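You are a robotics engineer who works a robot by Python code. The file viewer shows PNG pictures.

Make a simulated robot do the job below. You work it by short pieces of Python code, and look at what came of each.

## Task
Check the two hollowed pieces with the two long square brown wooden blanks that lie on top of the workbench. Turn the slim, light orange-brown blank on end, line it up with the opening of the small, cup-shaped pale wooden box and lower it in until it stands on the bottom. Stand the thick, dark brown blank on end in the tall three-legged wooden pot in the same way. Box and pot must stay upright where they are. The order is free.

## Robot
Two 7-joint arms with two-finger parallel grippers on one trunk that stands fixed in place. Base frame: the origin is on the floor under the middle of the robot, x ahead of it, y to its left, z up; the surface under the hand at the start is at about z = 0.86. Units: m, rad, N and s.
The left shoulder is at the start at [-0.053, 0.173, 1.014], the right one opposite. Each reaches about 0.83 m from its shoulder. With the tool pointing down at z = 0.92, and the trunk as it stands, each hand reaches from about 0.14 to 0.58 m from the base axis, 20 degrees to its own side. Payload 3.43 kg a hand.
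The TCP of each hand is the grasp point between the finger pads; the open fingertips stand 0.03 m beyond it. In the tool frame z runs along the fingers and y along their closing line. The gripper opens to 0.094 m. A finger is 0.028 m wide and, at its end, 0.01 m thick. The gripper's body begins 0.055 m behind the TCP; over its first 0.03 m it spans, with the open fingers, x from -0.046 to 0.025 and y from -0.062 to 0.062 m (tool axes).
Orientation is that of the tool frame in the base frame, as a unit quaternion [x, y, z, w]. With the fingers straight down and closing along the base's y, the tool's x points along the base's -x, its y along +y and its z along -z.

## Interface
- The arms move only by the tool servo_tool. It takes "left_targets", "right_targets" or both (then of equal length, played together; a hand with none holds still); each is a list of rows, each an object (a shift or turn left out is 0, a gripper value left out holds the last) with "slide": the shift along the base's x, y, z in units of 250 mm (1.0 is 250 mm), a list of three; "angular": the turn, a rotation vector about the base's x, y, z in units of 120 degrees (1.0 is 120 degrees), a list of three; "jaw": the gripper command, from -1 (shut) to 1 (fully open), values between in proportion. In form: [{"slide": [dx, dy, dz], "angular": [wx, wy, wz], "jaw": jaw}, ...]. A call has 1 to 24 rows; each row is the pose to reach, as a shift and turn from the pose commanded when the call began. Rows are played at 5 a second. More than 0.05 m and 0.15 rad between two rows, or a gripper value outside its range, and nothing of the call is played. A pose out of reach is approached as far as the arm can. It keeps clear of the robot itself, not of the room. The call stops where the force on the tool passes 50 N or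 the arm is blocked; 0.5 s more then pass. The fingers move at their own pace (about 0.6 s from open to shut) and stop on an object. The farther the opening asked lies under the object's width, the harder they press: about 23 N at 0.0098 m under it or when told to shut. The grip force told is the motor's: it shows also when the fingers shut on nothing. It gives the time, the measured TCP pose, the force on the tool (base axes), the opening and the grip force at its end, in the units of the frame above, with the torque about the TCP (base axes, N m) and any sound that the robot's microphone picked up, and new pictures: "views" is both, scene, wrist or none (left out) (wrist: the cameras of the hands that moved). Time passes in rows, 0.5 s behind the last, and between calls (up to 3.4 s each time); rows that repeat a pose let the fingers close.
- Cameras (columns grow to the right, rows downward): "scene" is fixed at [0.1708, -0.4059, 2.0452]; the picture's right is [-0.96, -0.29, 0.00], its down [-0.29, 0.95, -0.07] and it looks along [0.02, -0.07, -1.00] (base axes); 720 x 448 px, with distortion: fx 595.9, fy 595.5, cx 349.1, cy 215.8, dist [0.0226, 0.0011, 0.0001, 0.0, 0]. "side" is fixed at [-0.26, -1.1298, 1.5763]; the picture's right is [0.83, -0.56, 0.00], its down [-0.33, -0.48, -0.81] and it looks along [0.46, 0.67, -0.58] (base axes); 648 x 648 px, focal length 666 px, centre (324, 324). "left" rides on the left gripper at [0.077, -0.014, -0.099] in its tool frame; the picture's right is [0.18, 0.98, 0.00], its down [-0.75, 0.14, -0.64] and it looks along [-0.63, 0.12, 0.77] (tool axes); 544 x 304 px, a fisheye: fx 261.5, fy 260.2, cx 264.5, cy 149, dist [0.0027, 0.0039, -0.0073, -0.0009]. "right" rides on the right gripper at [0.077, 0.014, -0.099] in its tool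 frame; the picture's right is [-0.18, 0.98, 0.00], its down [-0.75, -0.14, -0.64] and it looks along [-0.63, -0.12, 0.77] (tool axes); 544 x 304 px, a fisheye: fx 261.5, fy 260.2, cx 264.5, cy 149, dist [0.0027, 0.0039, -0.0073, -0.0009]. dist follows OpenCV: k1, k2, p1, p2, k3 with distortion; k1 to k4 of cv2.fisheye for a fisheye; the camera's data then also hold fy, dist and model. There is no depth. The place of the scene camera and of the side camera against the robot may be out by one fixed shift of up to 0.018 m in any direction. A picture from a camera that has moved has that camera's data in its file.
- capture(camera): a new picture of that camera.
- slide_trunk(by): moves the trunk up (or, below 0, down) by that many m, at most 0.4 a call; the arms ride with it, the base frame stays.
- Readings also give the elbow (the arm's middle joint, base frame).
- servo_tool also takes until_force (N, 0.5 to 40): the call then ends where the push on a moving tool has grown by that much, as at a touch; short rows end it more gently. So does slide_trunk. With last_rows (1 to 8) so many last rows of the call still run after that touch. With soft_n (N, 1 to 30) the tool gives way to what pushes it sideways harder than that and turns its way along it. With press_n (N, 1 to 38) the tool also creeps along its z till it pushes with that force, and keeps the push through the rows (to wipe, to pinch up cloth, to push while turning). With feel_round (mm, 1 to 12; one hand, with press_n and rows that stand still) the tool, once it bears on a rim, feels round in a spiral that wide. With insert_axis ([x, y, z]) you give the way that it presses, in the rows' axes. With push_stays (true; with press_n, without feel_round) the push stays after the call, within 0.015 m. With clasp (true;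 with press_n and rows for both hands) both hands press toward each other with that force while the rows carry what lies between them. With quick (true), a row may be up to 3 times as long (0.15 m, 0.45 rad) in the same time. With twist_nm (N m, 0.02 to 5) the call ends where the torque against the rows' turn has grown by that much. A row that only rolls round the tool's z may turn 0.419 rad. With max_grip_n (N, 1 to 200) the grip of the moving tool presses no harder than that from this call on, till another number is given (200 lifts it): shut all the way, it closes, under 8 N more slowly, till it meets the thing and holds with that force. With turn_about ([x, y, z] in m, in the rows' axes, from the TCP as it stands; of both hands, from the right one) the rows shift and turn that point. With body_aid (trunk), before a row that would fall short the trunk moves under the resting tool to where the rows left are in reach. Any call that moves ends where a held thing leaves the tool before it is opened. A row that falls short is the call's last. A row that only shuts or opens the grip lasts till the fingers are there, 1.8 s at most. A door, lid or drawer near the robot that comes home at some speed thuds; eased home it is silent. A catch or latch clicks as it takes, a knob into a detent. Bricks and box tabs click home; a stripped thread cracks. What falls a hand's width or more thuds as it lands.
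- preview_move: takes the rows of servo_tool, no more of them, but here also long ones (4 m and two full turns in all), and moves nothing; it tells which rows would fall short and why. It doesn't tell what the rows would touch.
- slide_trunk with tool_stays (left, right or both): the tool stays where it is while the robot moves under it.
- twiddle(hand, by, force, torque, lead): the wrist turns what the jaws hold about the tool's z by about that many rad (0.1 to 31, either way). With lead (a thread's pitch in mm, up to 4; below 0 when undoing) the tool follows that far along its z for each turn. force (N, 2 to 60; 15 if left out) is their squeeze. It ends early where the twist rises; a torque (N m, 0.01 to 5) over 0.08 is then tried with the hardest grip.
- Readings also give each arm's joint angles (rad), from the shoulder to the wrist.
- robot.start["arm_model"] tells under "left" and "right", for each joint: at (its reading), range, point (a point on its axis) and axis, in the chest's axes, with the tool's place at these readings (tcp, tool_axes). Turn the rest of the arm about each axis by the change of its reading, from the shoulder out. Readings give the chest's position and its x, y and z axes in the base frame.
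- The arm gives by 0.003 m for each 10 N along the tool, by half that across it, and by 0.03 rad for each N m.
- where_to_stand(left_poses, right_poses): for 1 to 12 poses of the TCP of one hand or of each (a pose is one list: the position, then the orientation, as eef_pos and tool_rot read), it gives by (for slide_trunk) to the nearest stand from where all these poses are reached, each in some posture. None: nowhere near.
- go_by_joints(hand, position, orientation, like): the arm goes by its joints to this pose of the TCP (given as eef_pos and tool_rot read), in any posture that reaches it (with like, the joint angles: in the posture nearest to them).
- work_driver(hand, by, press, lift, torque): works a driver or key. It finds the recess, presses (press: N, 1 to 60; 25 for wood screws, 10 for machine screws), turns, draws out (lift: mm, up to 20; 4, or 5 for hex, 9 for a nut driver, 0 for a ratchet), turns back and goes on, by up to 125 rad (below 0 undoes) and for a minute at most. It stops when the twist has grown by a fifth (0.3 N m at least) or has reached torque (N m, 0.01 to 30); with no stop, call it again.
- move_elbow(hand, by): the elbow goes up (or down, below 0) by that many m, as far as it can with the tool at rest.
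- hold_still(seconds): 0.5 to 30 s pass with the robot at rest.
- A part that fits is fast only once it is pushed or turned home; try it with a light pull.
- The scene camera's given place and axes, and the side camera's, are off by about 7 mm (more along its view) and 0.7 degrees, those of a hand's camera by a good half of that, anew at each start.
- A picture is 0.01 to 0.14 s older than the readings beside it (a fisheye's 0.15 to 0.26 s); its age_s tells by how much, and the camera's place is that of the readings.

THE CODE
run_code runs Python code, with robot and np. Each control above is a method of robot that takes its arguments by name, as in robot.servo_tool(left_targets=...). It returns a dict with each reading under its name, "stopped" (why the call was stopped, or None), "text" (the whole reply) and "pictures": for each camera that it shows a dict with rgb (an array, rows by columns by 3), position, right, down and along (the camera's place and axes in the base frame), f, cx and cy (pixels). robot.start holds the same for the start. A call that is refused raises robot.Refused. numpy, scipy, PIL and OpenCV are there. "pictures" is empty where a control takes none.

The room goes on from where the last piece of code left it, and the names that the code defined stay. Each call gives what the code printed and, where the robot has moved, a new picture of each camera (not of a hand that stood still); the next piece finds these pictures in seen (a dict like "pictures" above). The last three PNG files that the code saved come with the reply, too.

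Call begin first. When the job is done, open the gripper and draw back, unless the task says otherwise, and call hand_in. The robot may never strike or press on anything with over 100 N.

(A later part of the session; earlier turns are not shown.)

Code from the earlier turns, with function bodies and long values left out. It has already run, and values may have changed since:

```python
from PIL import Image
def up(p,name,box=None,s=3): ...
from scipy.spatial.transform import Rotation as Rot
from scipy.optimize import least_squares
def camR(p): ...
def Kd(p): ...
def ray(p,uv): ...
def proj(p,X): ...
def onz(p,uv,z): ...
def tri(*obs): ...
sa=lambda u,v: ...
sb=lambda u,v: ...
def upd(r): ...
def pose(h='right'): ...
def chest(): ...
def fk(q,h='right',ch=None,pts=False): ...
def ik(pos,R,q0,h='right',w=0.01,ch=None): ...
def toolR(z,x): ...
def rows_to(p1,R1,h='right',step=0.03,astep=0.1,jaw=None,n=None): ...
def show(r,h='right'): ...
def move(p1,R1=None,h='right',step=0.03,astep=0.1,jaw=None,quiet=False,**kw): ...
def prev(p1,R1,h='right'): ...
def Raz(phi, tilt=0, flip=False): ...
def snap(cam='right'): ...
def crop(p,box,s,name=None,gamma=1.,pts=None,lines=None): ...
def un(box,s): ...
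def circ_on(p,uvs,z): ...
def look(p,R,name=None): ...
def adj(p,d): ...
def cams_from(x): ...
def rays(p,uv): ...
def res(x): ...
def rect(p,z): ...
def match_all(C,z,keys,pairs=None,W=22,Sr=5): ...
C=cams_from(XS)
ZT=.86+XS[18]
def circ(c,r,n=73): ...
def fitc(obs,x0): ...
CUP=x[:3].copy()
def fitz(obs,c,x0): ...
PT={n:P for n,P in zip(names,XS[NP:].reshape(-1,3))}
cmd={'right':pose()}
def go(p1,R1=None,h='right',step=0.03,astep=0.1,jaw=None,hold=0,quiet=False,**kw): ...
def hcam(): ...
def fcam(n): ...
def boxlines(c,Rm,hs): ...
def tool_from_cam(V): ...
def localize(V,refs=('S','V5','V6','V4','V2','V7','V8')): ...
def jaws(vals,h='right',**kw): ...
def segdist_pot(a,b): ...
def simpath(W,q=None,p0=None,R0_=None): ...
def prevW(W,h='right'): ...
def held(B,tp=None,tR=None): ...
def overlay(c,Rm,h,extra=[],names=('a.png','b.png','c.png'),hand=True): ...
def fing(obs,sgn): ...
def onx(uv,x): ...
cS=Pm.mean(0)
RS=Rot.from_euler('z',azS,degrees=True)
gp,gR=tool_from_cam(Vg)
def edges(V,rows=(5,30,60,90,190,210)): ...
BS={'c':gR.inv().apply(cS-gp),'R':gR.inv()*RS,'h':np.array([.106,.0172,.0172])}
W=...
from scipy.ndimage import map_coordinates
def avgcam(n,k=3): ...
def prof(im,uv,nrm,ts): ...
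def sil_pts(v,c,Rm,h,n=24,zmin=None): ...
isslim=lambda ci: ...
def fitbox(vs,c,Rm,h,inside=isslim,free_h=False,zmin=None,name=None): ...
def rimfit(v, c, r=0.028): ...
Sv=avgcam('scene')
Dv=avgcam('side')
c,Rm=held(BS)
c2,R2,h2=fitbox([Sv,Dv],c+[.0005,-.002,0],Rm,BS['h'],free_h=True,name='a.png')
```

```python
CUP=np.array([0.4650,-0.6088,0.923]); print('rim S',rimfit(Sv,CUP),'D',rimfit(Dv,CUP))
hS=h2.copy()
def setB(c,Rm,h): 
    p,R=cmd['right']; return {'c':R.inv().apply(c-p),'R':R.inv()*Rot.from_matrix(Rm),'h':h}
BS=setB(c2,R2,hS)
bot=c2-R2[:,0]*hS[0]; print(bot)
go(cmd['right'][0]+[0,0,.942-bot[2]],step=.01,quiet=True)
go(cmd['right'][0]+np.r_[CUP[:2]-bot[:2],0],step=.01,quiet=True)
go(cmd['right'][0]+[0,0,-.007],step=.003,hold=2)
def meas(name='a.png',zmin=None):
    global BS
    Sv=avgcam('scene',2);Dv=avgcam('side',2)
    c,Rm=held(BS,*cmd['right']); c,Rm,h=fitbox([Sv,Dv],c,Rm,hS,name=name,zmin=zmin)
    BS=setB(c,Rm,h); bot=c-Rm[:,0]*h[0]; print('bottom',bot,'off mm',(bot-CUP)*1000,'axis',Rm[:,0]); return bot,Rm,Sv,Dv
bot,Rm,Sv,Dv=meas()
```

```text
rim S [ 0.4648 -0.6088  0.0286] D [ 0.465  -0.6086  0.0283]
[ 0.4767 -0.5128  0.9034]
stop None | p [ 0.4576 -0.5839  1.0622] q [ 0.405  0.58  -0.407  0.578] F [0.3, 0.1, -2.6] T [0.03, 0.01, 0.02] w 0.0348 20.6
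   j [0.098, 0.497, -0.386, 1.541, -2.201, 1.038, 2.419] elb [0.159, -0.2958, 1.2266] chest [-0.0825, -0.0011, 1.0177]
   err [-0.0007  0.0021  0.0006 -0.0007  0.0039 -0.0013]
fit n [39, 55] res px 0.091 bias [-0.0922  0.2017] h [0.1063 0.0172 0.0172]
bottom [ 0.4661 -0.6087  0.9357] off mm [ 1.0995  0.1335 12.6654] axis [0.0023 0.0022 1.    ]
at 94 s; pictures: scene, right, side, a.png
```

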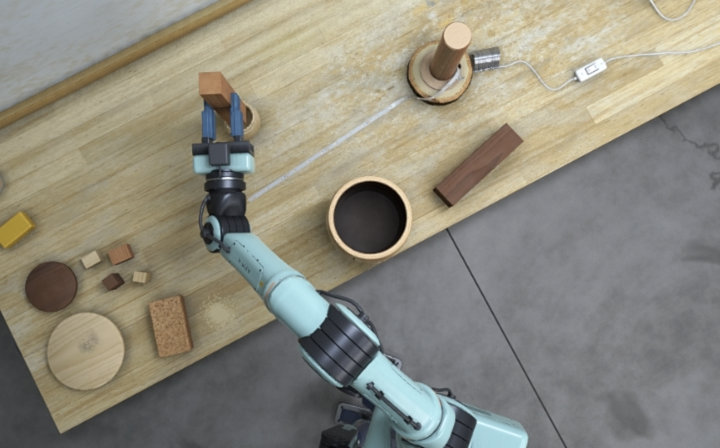

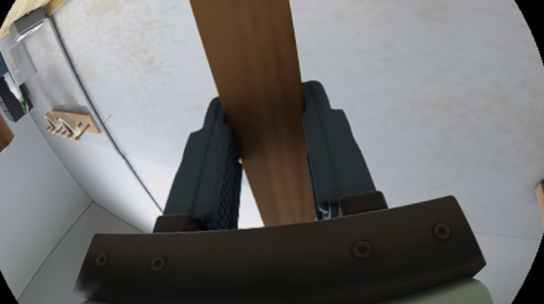

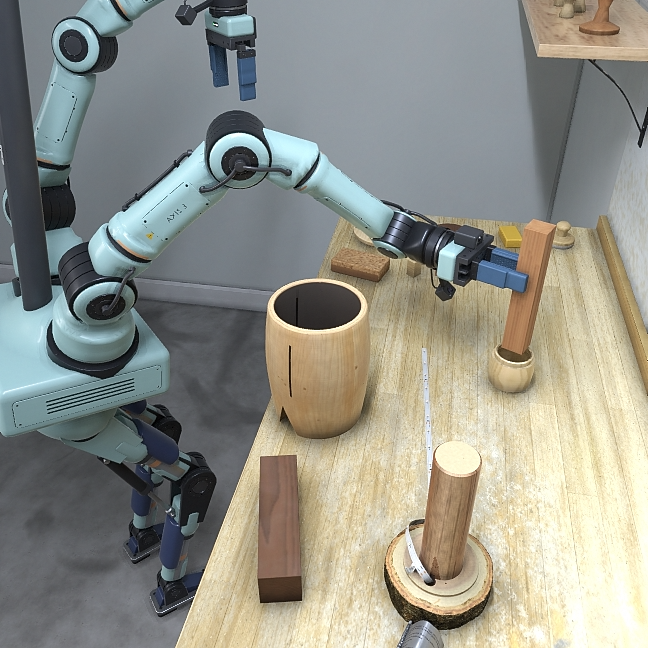

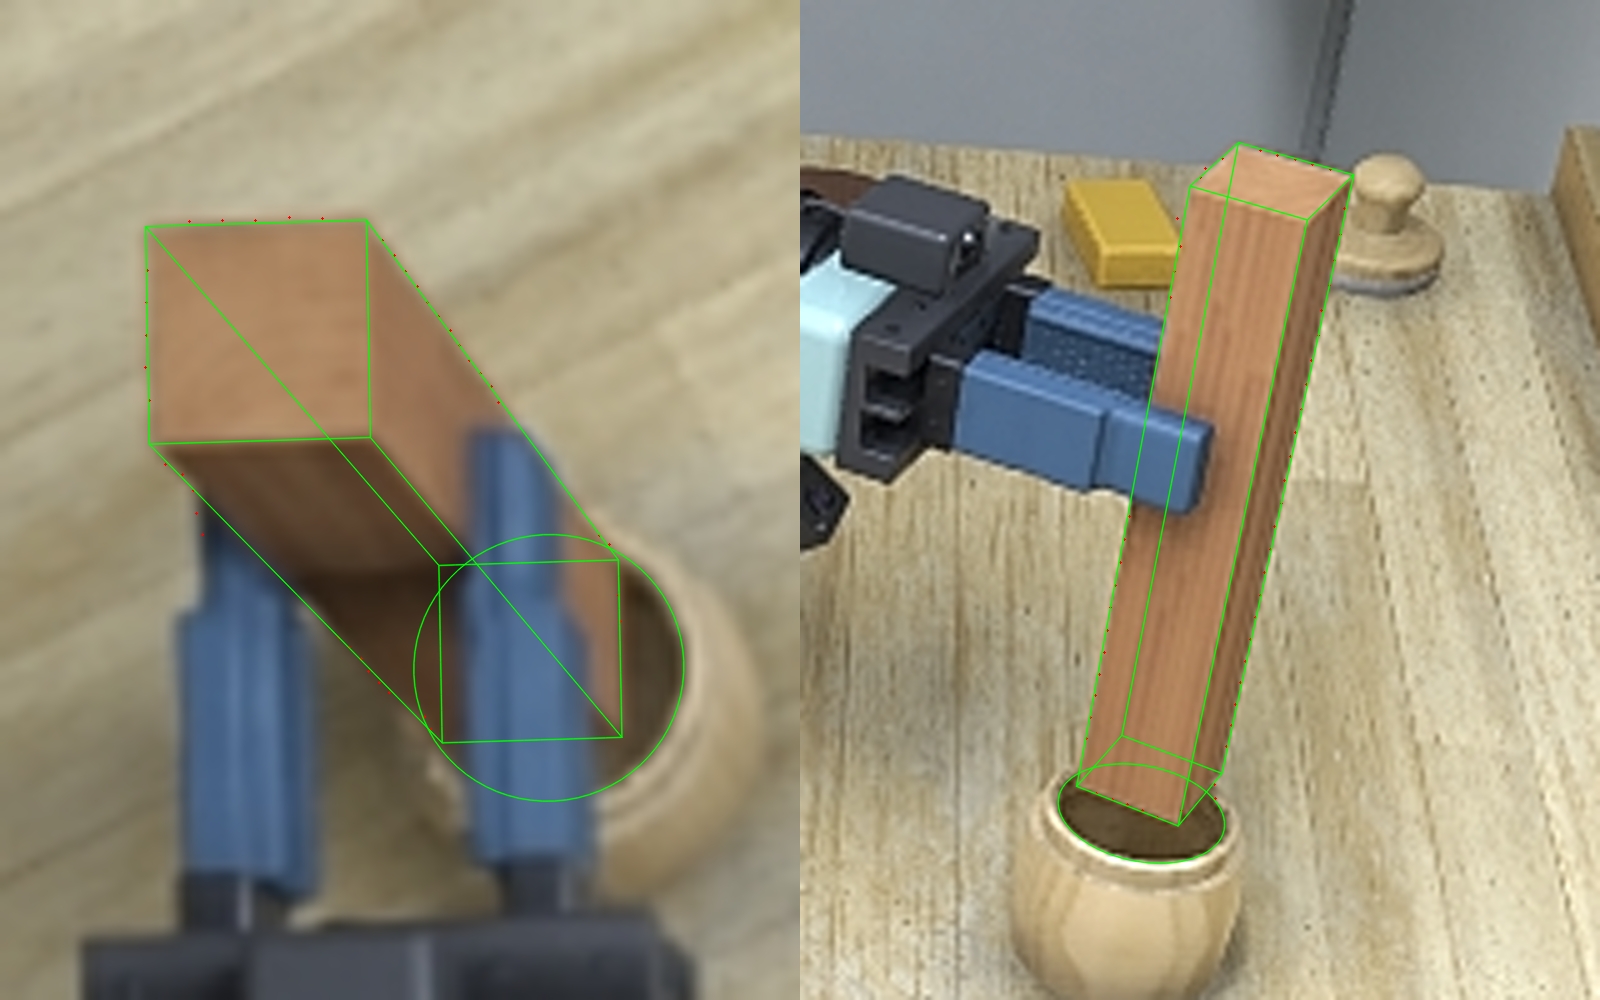

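```python
go(cmd['right'][0]+np.r_[CUP[:2]-bot[:2],-.004],step=.002,quiet=True)
go(cmd['right'][0]+[0,0,-.005],step=.0015,until_force=2.5)
show(upd(robot.hold_still(seconds=1)))
bot,Rm,Sv,Dv=meas()
```

```text
stop None | p [ 0.455  -0.5842  1.0535] q [ 0.405  0.58  -0.407  0.579] F [0.6, 0.0, -1.6] T [0.03, 0.01, -0.01] w 0.0348 19.9
   j [0.106, 0.508, -0.387, 1.553, -2.213, 1.045, 2.445] elb [0.1619, -0.298, 1.2254] chest [-0.0825, -0.0011, 1.0177]
   err [-0.0022  0.0019  0.0009 -0.0015  0.0028 -0.0005]
stop None | p [ 0.456  -0.5855  1.0531] q [ 0.405  0.58  -0.407  0.578] F [0.0, -0.4, -2.0] T [0.04, 0.04, 0.02] w 0.0348 20.9
   j [0.106, 0.51, -0.387, 1.553, -2.213, 1.045, 2.447] elb [0.1614, -0.295, 1.2237] chest [-0.0825, -0.0011, 1.0177]
fit n [38, 56] res px 0.105 bias [-0.1442  0.1023] h [0.1063 0.0172 0.0172]
bottom [ 0.4642 -0.6096  0.9257] off mm [-0.7637 -0.7589  2.6567] axis [0.0033 0.0016 1.    ]
at 97 s; pictures: scene, right, side, a.png
```

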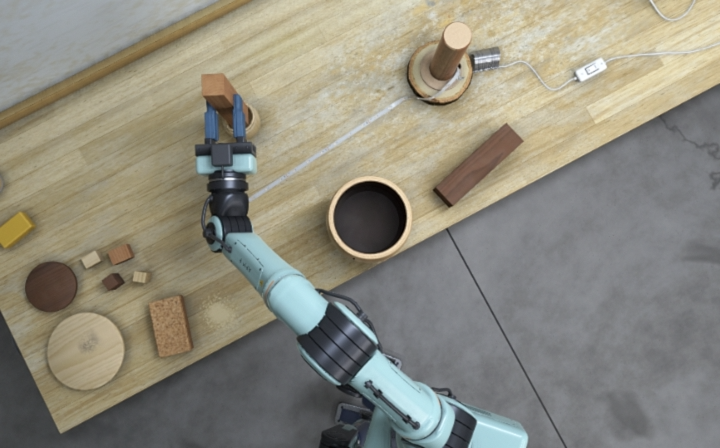

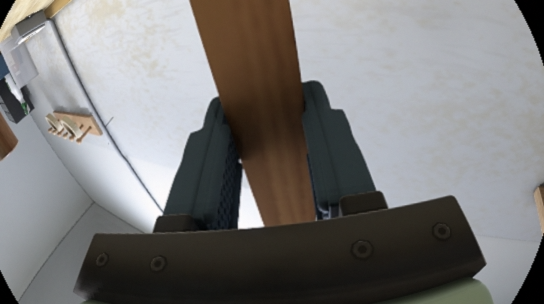

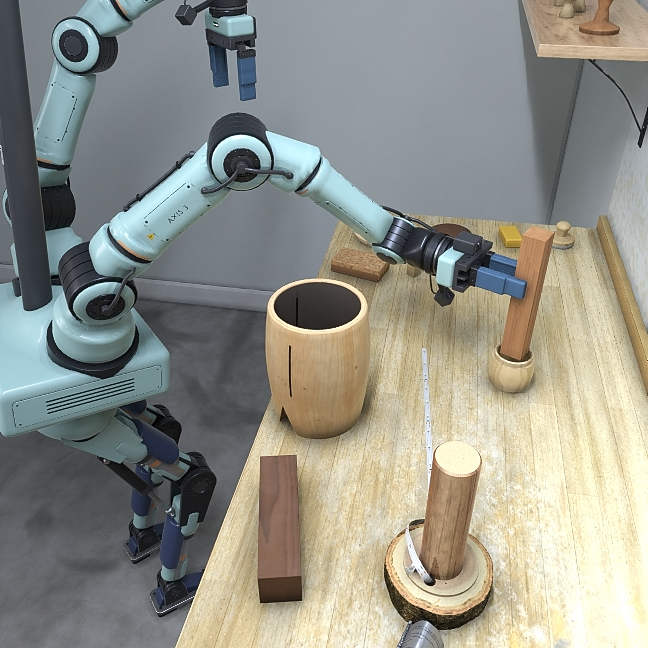

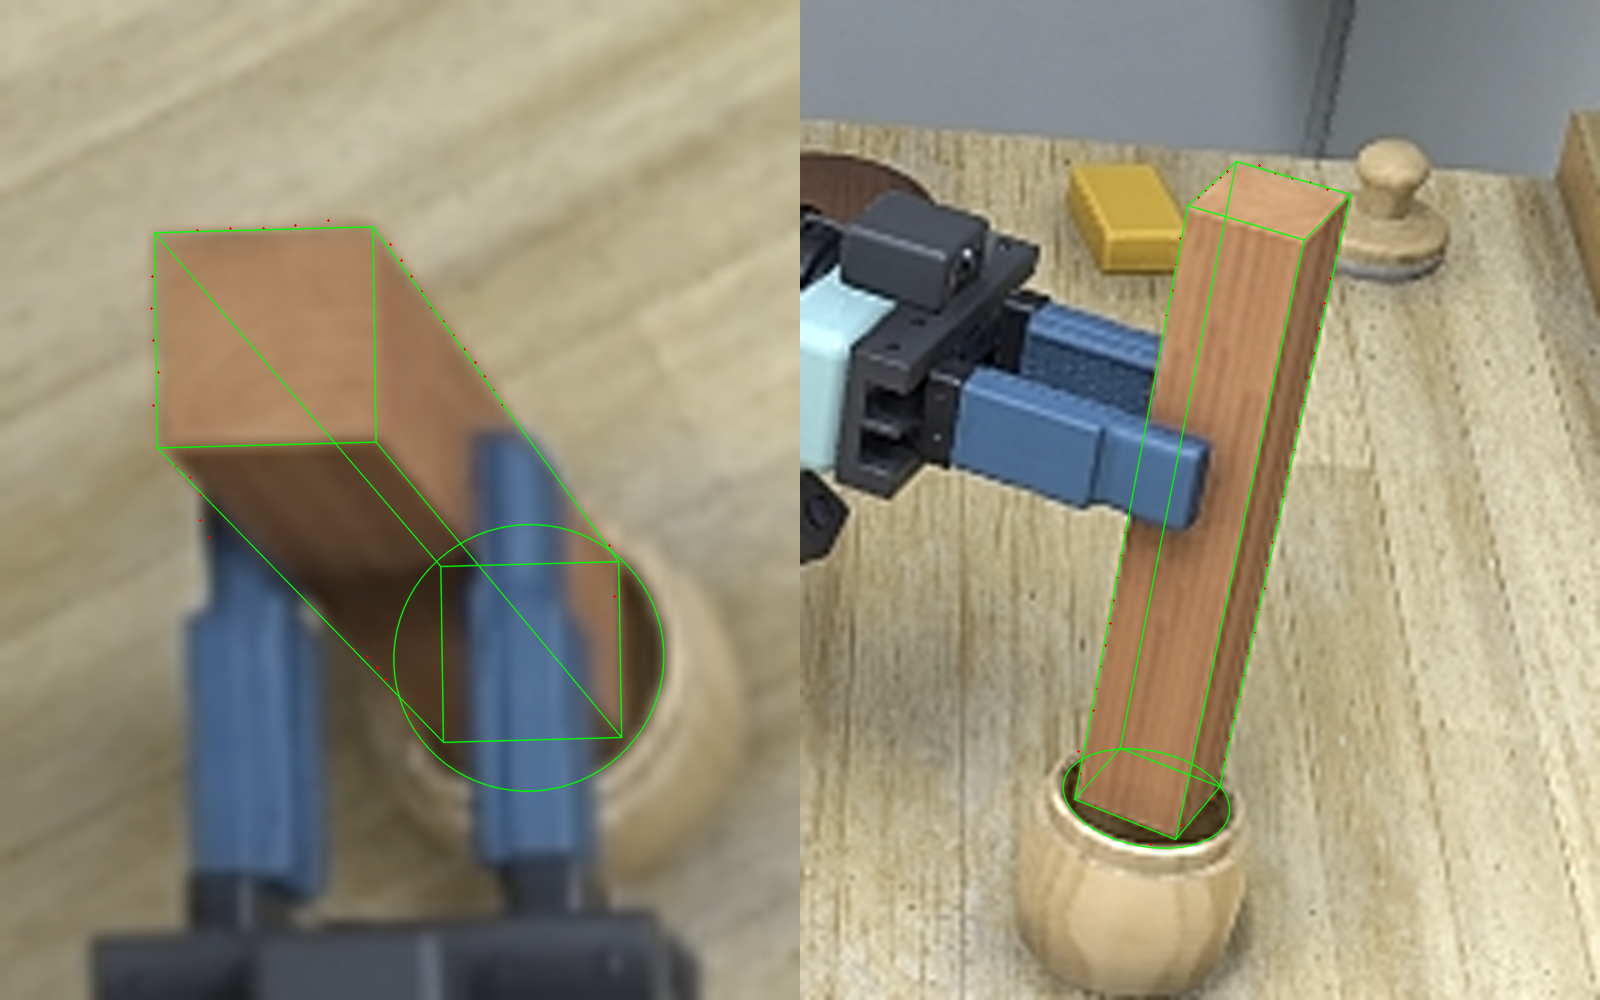

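```python
go(cmd['right'][0]+[.0004,.0005,-.0005],step=.002,quiet=True)
go(cmd['right'][0]+[0,0,-.011],step=.001,until_force=2.5)
show(upd(robot.hold_still(seconds=1)))
bot,Rm,Sv,Dv=meas(zmin=.945)
```

```text
stop None | p [ 0.4562 -0.5839  1.0416] q [ 0.405  0.58  -0.407  0.578] F [0.8, 0.0, -1.6] T [0.06, 0.04, 0.0] w 0.0348 20.1
   j [0.113, 0.532, -0.386, 1.553, -2.22, 1.054, 2.471] elb [0.1648, -0.2973, 1.2189] chest [-0.0825, -0.0011, 1.0177]
   err [-0.0014  0.0017  0.0005 -0.0007  0.0039 -0.0013]
stop None | p [ 0.4563 -0.5839  1.0419] q [ 0.405  0.58  -0.407  0.578] F [-0.4, 0.2, -2.1] T [0.03, 0.02, 0.01] w 0.0348 20.4
   j [0.113, 0.532, -0.386, 1.553, -2.22, 1.054, 2.471] elb [0.1659, -0.2975, 1.2177] chest [-0.0825, -0.0011, 1.0177]
fit n [34, 43] res px 0.136 bias [-0.2151 -0.059 ] h [0.1063 0.0172 0.0172]
bottom [ 0.4655 -0.6091  0.9145] off mm [ 0.5097 -0.2603 -8.4978] axis [0.0019 0.0011 1.    ]
at 102 s; pictures: scene, right, side, a.png
```

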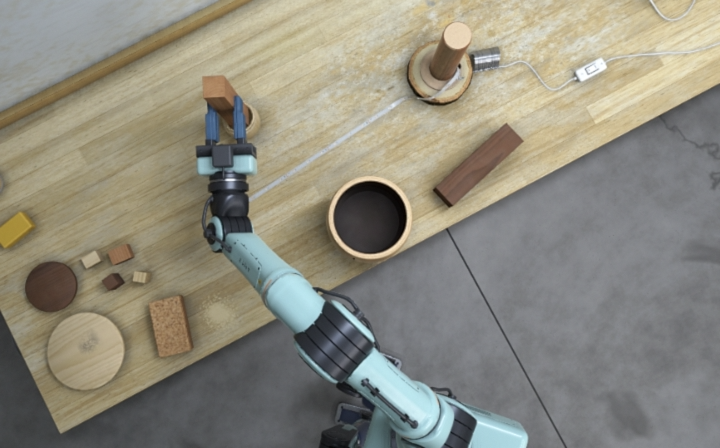

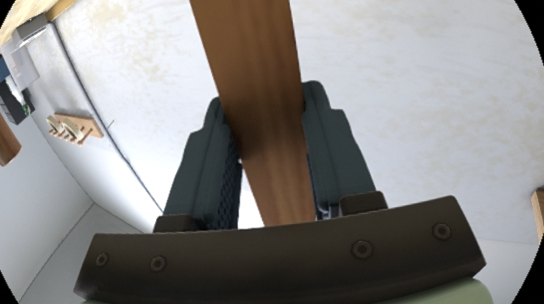

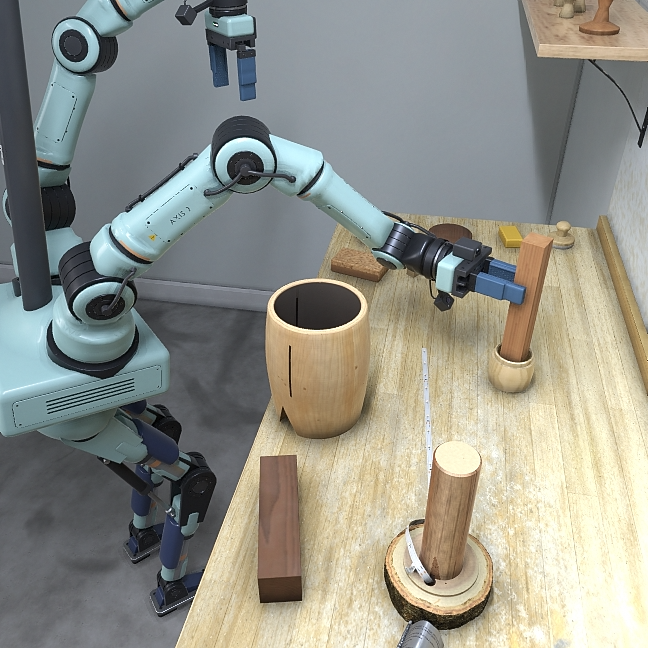

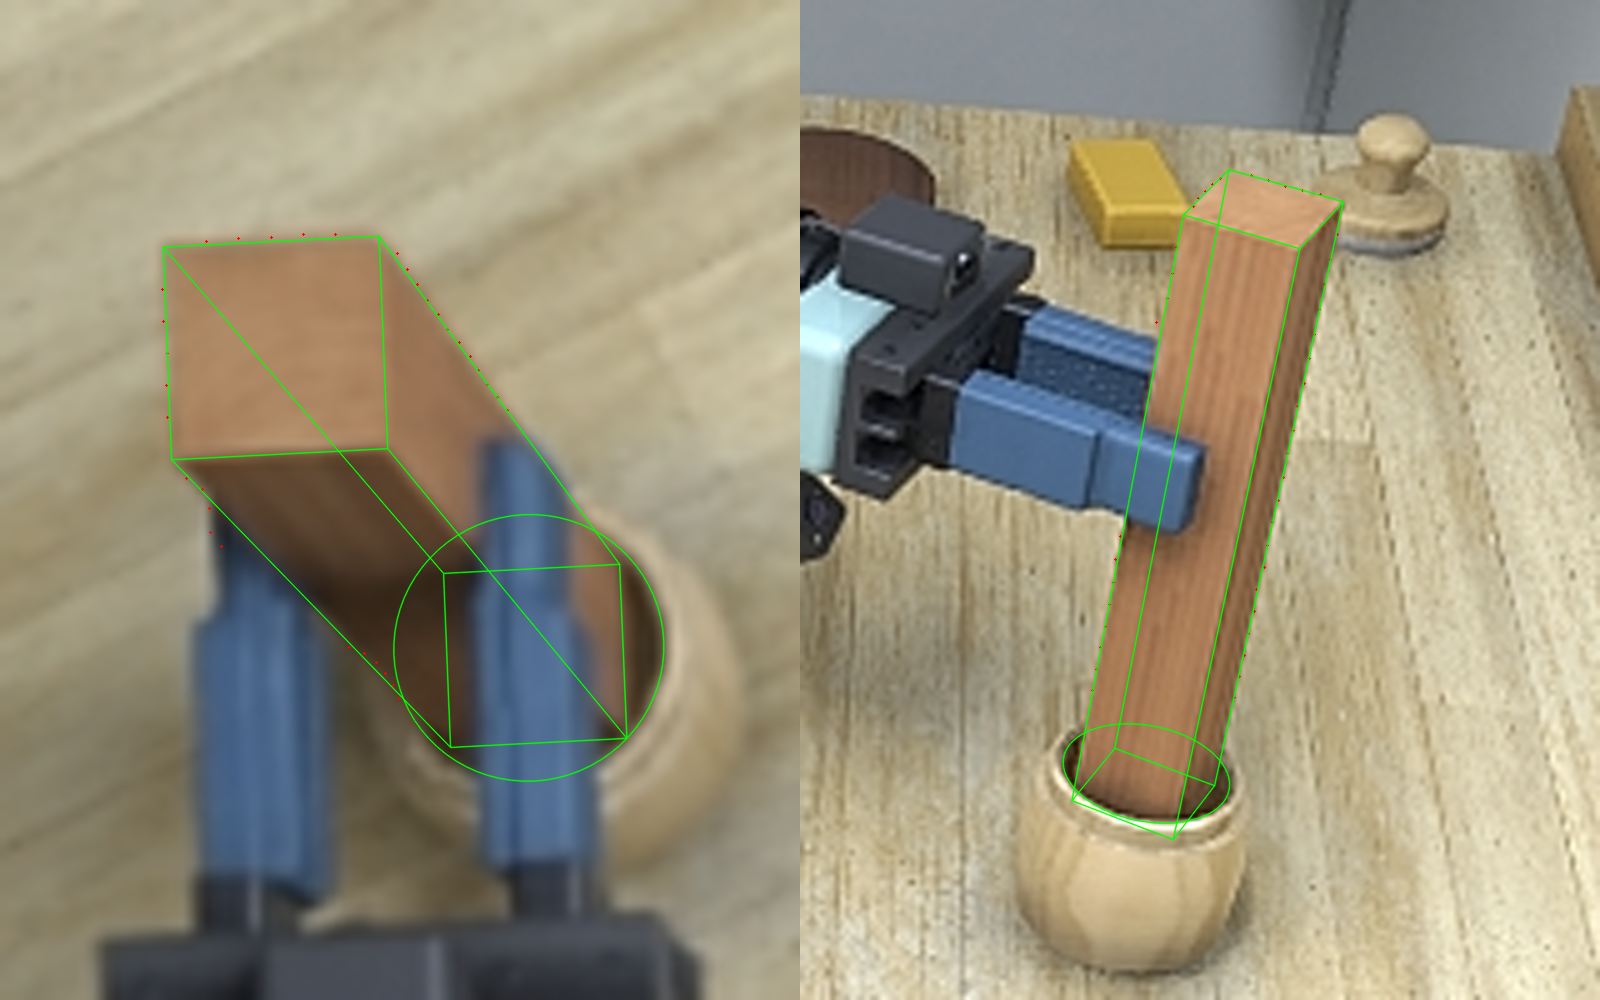

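```python
r=go(cmd['right'][0]+[-.0004,.0002,-.03],step=.002,until_force=3)
if not r['stopped']:
    r=go(cmd['right'][0]+[0,0,-.021],step=.001,until_force=3)
show(upd(robot.hold_still(seconds=1.5)))
bot,Rm,Sv,Dv=meas(zmin=.945)
```

```text
stop None | p [ 0.4568 -0.5833  1.0114] q [ 0.404  0.58  -0.406  0.579] F [0.5, 0.5, -1.2] T [0.04, 0.0, 0.02] w 0.0348 20.6
   j [0.133, 0.586, -0.382, 1.562, -2.241, 1.084, 2.538] elb [0.1769, -0.2994, 1.2076] chest [-0.0825, -0.0011, 1.0177]
   err [-0.0004  0.0021  0.0003 -0.0015  0.0028  0.0018]
stop stopped in row 19 (right hand): the force on the tool changed by as much as was asked; the commanded pose now lies on the row's line, as far along as the tool got | p [ 0.4566 -0.5853  0.9952] q [ 0.405  0.578 -0.408  0.579] F [0.3, -0.1, 0.6] T [-0.01, -0.05, -0.01] w 0.0348 19.7
   j [0.148, 0.623, -0.38, 1.559, -2.253, 1.098, 2.576] elb [0.1818, -0.2989, 1.1958] chest [-0.0826, -0.001, 1.0177]
   err [0. 0. 0. 0. 0. 0.]
stop None | p [ 0.4563 -0.5844  0.9963] q [ 0.406  0.579 -0.407  0.578] F [-0.7, -0.3, 0.4] T [0.1, -0.03, 0.01] w 0.0348 20.0
   j [0.148, 0.621, -0.38, 1.557, -2.253, 1.093, 2.574] elb [0.1818, -0.2989, 1.1958] chest [-0.0826, -0.0009, 1.0177]
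fit n [27, 33] res px 0.088 bias [-0.3319  0.0781] h [0.1063 0.0172 0.0172]
bottom [ 0.467  -0.6075  0.8693] off mm [  1.9949   1.3057 -53.6827] axis [-0.008  -0.0071  0.9999]
at 111 s; pictures: scene, right, side, a.png
```

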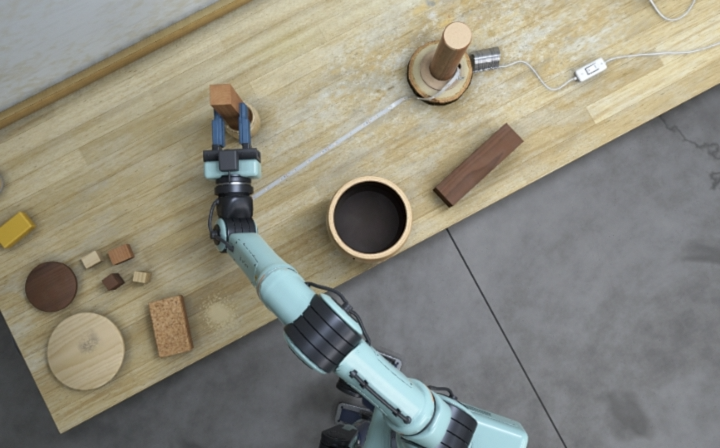

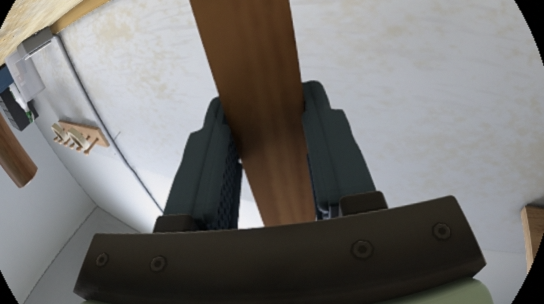

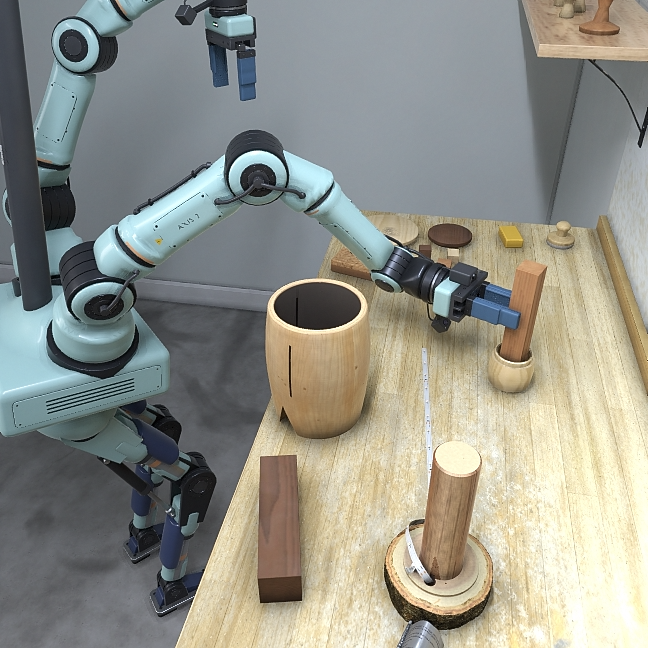

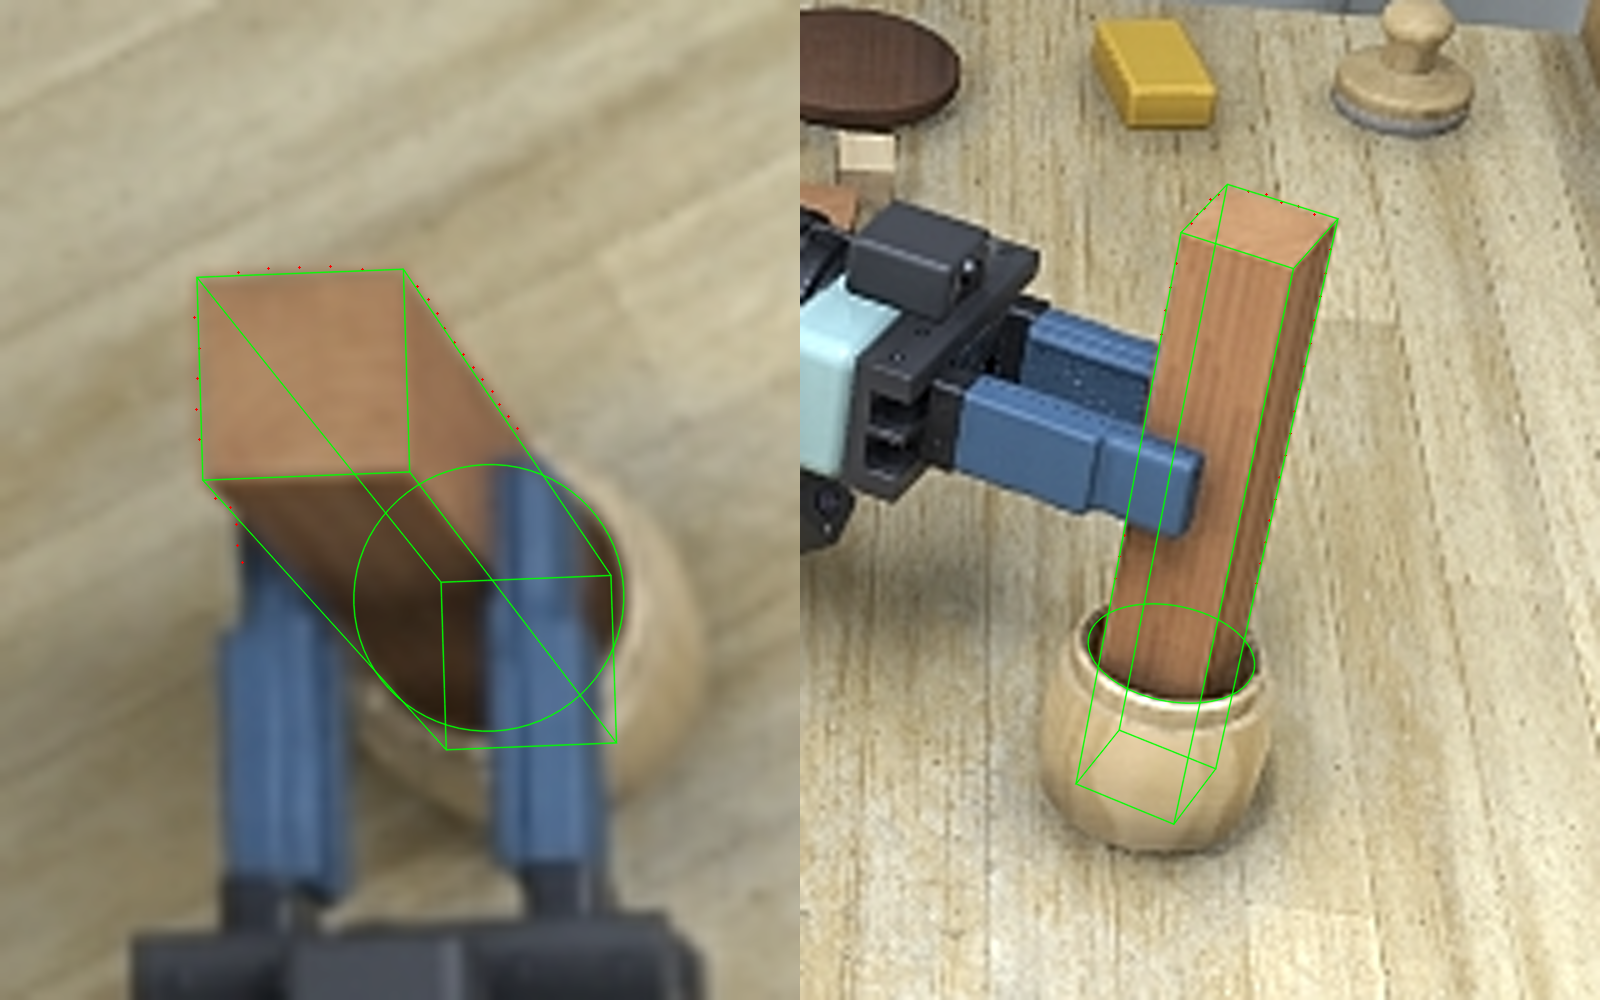

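```python
cSl,RSl=held(BS,*cmd['right'])
jaws([-.35,-.25,-.15,-.05,.1,.3,.5,.7,.7])
zt=cmd['right'][1].apply([0,0,1])
go(cmd['right'][0]-zt*.08+[0,0,.005],step=.01,quiet=True)
go(cmd['right'][0]-zt*.02+[0,0,.08],step=.02,hold=2)
Sv=avgcam('scene',2);Dv=avgcam('side',2)
cSl,RSl,_=fitbox([Sv,Dv],cSl,RSl,hS,name='a.png',zmin=.945); print(cSl-RSl[:,0]*hS[0],RSl[:,0])
```

```text
stop None | p [ 0.4563 -0.5844  0.9961] q [ 0.405  0.58  -0.406  0.579] F [-0.1, -0.9, -0.4] T [-0.01, -0.01, -0.01] w 0.0794 0.0
   j [0.148, 0.621, -0.38, 1.557, -2.253, 1.093, 2.574] elb [0.1818, -0.2989, 1.1958] chest [-0.0826, -0.001, 1.0177]
stop None | p [ 0.4223 -0.489   1.0782] q [ 0.406  0.58  -0.407  0.577] F [0.3, -0.6, 0.3] T [-0.02, 0.01, 0.02] w 0.0794 0.1
   j [-0.077, 0.332, -0.321, 1.857, -2.155, 1.295, 2.405] elb [0.1209, -0.2738, 1.2695] chest [-0.0827, -0.001, 1.0177]
   err [-0.0004  0.0022 -0.0016  0.0056  0.003  -0.    ]
fit n [41, 41] res px 0.092 bias [-0.1133  0.056 ] h [0.1063 0.0172 0.0172]
[ 0.4658 -0.6082  0.8696] [-0.005  -0.0053  1.    ]
at 117 s; pictures: scene, right, side, a.png
```

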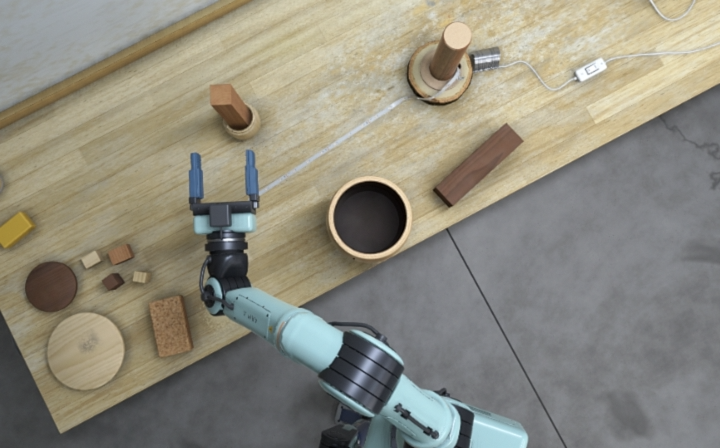

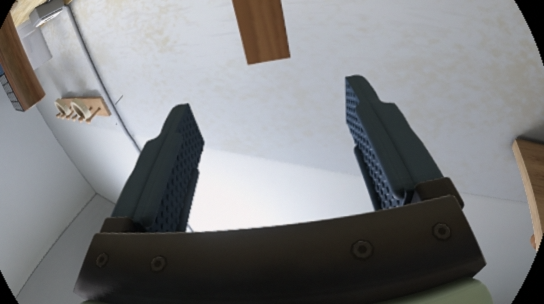

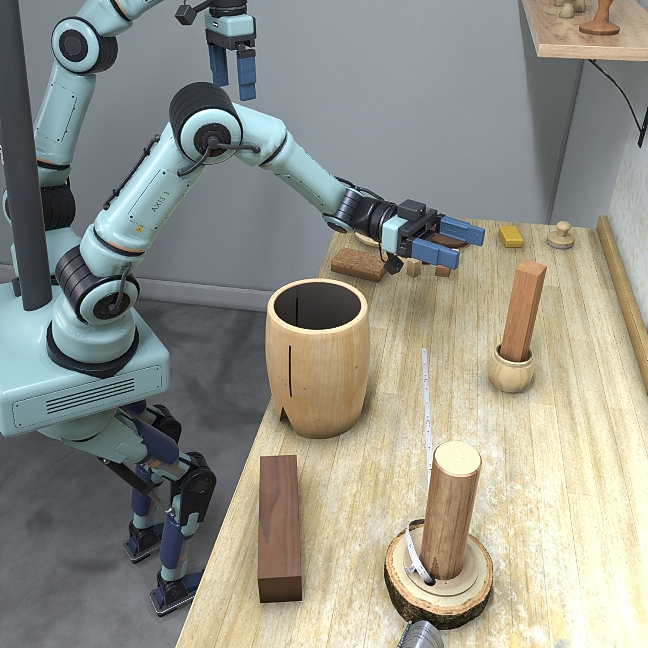

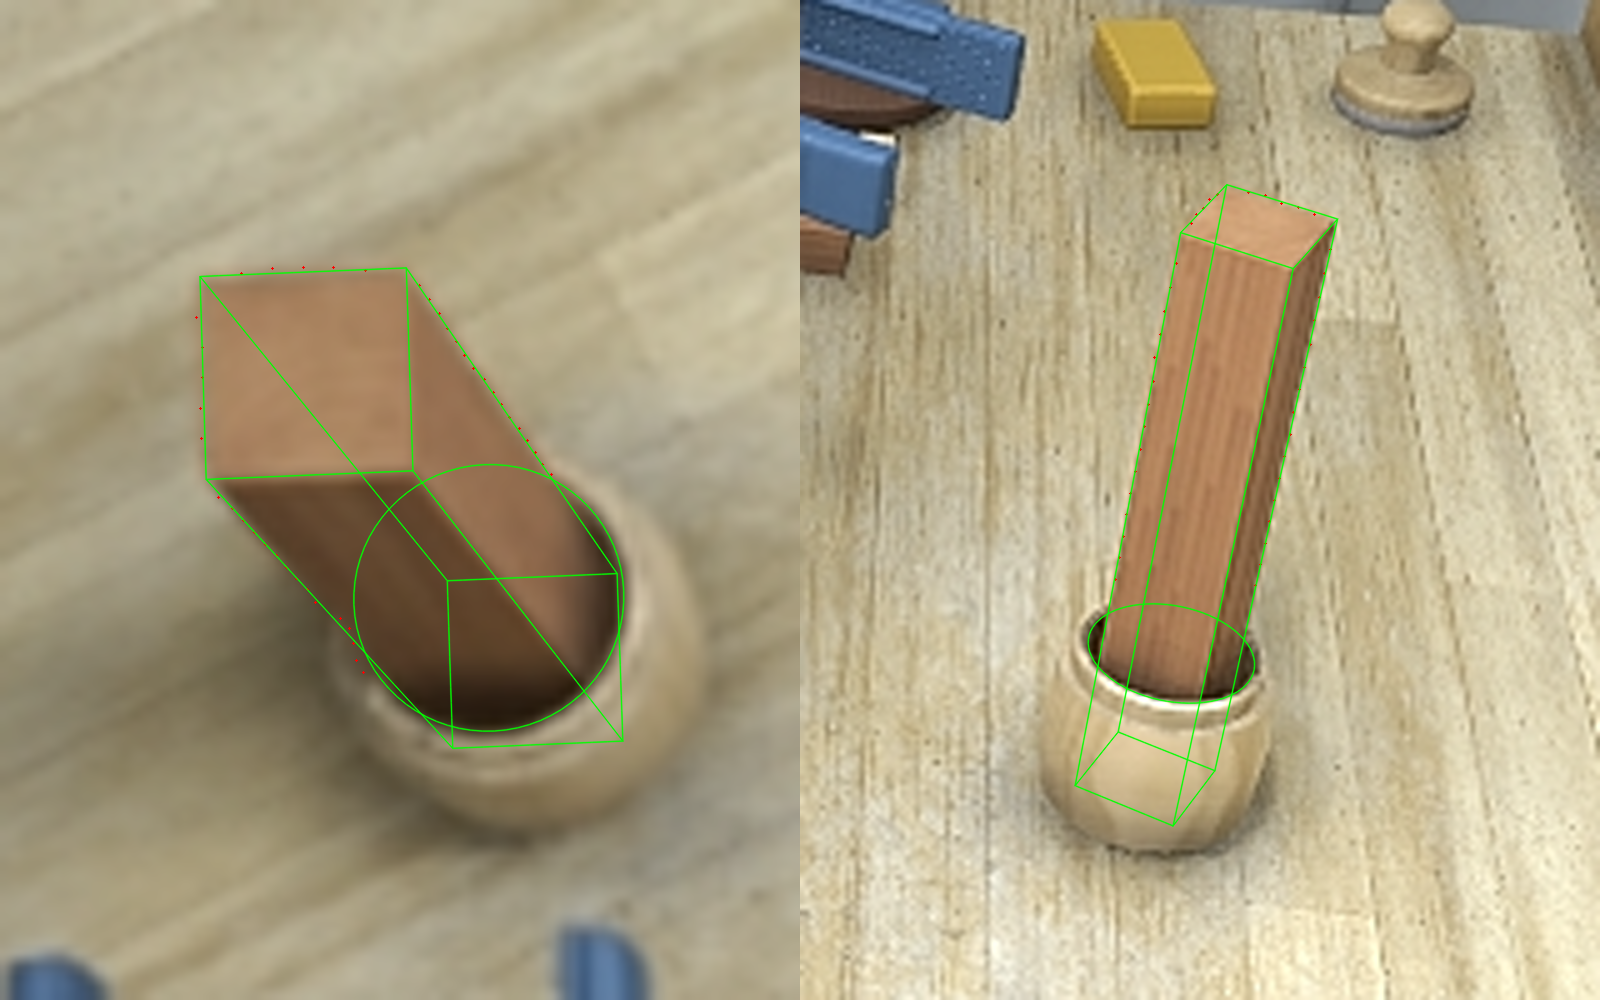

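```python
Pd=np.array([PT[k] for k in 'EFGH']); dv=Pd[2:].mean(0)-Pd[:2].mean(0);dv[2]=0
uD=dv/np.linalg.norm(dv); azD=np.degrees(np.arctan2(uD[1],uD[0])); cD=Pd.mean(0);cD[2]=ZT+.0241;hD=np.array([.0935,.0241,.0241]);RD=Rot.from_euler('z',azD,degrees=True)
print(cD,azD,np.linalg.norm(dv))
print('lamp',onz(Sv,(439,74),ZT+.035),tri((Sv,(457,35)),(Dv,sb(685,713)))[0],'edge',onz(Sv,(447,229),ZT),onz(Sv,(600,147),ZT))
Wa=[([.41,-.46,1.17],Raz(-65,55)),([.33,-.43,1.2],Raz(-55,10)),([.16,-.5,1.2],Raz(-85,0)),([.01,-.6,1.12],Raz(azD,0))]
GD=cD+.015*uD;GD[2]=ZT+.0482+.007
Wb=[(GD,Raz(azD,0)),(GD+[0,0,.03],Raz(azD,0)),([-.016,-.665,.99],Raz(-90,20)),([-.016,-.655,1.02],Raz(-65,52)),([-.016,-.645,1.01],Raz(-58,90)),([-.016,-.645,.972],Raz(-58,90)),([-.055,-.583,.98],Raz(-58,90)),([-.055,-.583,1.12],Raz(-58,60)),([-.02,-.62,1.13],Raz(-58,10)),([0,-.67,1.09],Raz(-58,0)),([0,-.67,1.03],Raz(-58,0)),([0,-.62,1.12],Raz(-58,0)),([.04,-.55,1.25],Raz(-58,0)),([.1666,-.487,1.25],Raz(-58,0)),([.1666,-.487,1.1],Raz(-58,0))]
simpath(Wa+Wb); prevW(Wa+Wb[:2])
```

```text
[-0.0067 -0.6581  0.8869] -120.72113685338326 0.18679249507525397
lamp [ 0.1167 -0.8097  0.8978] [ 0.1158 -0.8222  1.0765] edge [ 0.0097 -0.5227  0.8628] [-0.237  -0.7712  0.8628]
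[-0.1445  0.0576 -0.1962  1.5314 -1.2991  1.0827  1.4307] e 0.0 0.0 dq 0.14 potcl 0.175 elb [ 0.0408 -0.2833  1.3044] wr [ 0.339  -0.3078  1.2875]
[-0.0119  0.0936 -0.2552  1.0076 -0.3856  1.6654  0.5784] e 0.0 0.0 dq 0.14 potcl 0.243 elb [ 0.0507 -0.2911  1.298 ] wr [ 0.3096 -0.4008  1.4018]
[ 0.1639 -0.1763 -0.4664  1.2014 -0.2787  1.7649  0.7225] e 0.0 0.0 dq 0.05 potcl 0.248 elb [-0.04   -0.2961  1.3141] wr [ 0.16  -0.5    1.405]
[ 0.3769 -0.1149 -0.9807  1.3356 -0.0306  1.5008  0.7071] e 0.0 0.0 dq 0.09 potcl 0.267 elb [-0.0399 -0.3048  1.3104] wr [ 0.01  -0.6    1.325]
[ 0.8408  0.4297 -0.9571  1.4586  0.5838  1.1327  0.2136] e 0.0 0.0 dq 0.09 potcl 0.133 elb [ 0.0565 -0.3972  1.2224] wr [-0.0144 -0.671   1.123 ]
[ 0.8226  0.3879 -0.982   1.4176  0.543   1.1988  0.2434] e 0.0 0.0 dq 0.01 potcl 0.135 elb [ 0.0513 -0.3896  1.2328] wr [-0.0144 -0.671   1.153 ]
[ 0.5719  0.0073 -0.9632  1.7391  0.1685  0.6997 -0.0518] e 0.0 0.0 dq 0.06 potcl 0.156 elb [-0.0107 -0.3194  1.3007] wr [-0.016  -0.5949  1.1826]
[ 0.2328 -0.5468 -1.1157  2.139  -0.0176  0.0225 -0.5232] e 0.0 0.0 dq 0.1 potcl 0.178 elb [-0.173  -0.2673  1.3003] wr [-0.0843 -0.5086  1.1462]
[-0.1638 -1.2404 -1.3979  2.3501 -0.5956 -0.5918 -0.7471] e 0.0 0.0 dq 0.11 potcl 0.193 elb [-0.3334 -0.291   1.1274] wr [-0.1246 -0.4712  1.01  ]
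[-0.2313 -1.3152 -1.5021  2.3397 -0.679  -0.6297 -0.7891] e 0.0 0.0 dq 0.01 potcl 0.214 elb [-0.3395 -0.3026  1.0955] wr [-0.1246 -0.4712  0.972 ]
[ 0.0229 -1.4297 -1.4845  2.5076 -0.8021 -0.5302 -0.7453] e 0.0 0.0 dq 0.03 potcl 0.219 elb [-0.3647 -0.2173  1.0922] wr [-0.1636 -0.4092  0.98  ]
[ 0.4792 -0.9704 -0.7989  2.1986 -0.337   0.3041 -0.3789] e 0.0 0.0 dq 0.13 potcl 0.259 elb [-0.2562 -0.1559  1.2657] wr [-0.1491 -0.4325  1.2224]
[ 0.2251 -0.282  -1.0642  1.3812 -0.138   1.3568 -0.3669] e 0.0 0.0 dq 0.14 potcl 0.284 elb [-0.0914 -0.2953  1.3122] wr [-0.0389 -0.5898  1.3318]
[-0.7985 -0.3846 -1.8277  1.0495 -0.3975  1.5851 -0.2192] e 0.0 0.0 dq 0.2 potcl 0.245 elb [-0.086  -0.3852  1.2579] wr [-0.    -0.67   1.295]
[-0.7651 -0.408  -1.8348  1.2448 -0.4082  1.3938 -0.1867] e 0.0 0.0 dq 0.03 potcl 0.227 elb [-0.0955 -0.3866  1.2553] wr [-0.    -0.67   1.235]
[-0.2355 -0.1954 -1.4849  1.2394 -0.1615  1.5408 -0.3224] e 0.0 0.0 dq 0.1 potcl 0.233 elb [-0.0643 -0.3284  1.2989] wr [-0.    -0.62   1.325]
[ 0.0373 -0.2135 -0.9018  0.9229 -0.2736  1.9658 -0.1256] e 0.0 0.0 dq 0.13 potcl 0.268 elb [-0.0611 -0.3085  1.3089] wr [ 0.04  -0.55   1.455]
[-0.0125 -0.1168 -0.5541  0.9528 -0.3073  1.9642  0.2754] e 0.0 0.0 dq 0.08 potcl 0.262 elb [-0.0202 -0.303   1.3096] wr [ 0.1666 -0.487   1.455 ]
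[ 0.0092 -0.2646 -0.5787  1.6143 -0.3544  1.4371  0.386 ] e 0.0 0.0 dq 0.12 potcl 0.242 elb [-0.0688 -0.3015  1.3117] wr [ 0.1666 -0.487   1.305 ]
every row is in reach
at 117 s; pictures: scene, side
```

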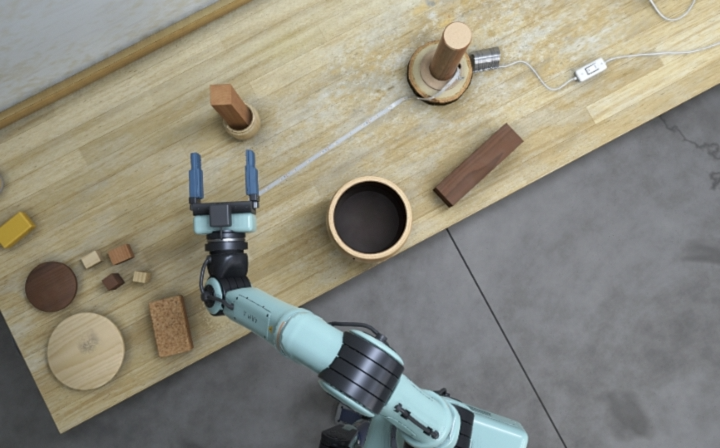

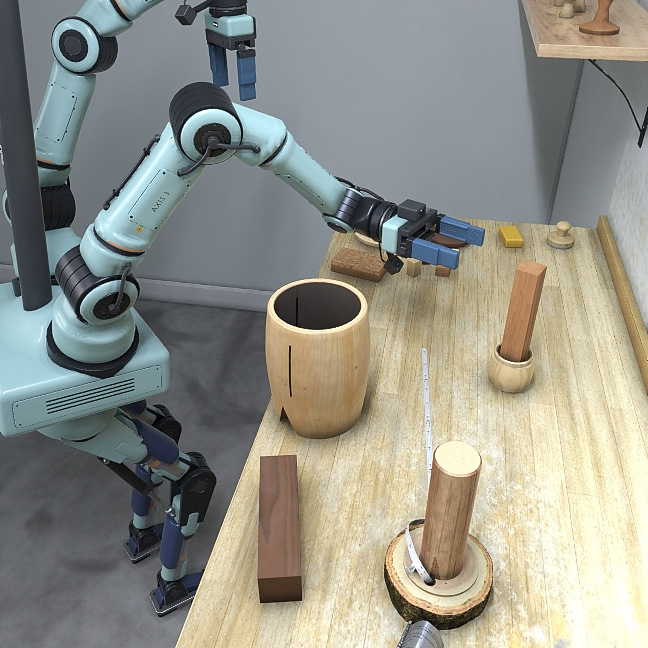

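```python
for p,R in Wa:
    r=go(p,R,step=.025,astep=.1,jaw=1,quiet=True)
    if r['stopped']: break
show(upd(robot.hold_still(seconds=.6)))
V10=localize(hcam(),refs=('S','D','V1')); print(tool_from_cam(V10)[0])
crop(V10,(0,0,544,304),3,'a.png',gamma=.8,lines=[proj(V10,l) for l in boxlines(cD,RD.as_matrix(),hD)])
prevW(Wb[:6])
```

```text
stop None | p [ 0.0096 -0.5979  1.1208] q [ 0.869  0.494  0.005 -0.001] F [0.2, -0.9, 0.2] T [0.0, -0.02, -0.03] w 0.0938 0.1
   j [0.405, -0.106, -0.969, 1.328, -0.009, 1.511, 0.693] elb [-0.0398, -0.2999, 1.3085] chest [-0.0826, -0.001, 1.0177]
loc n 99
[ 0.0104 -0.5991  1.1215]
every row is in reach
at 127 s; pictures: scene, right, side, a.png
```

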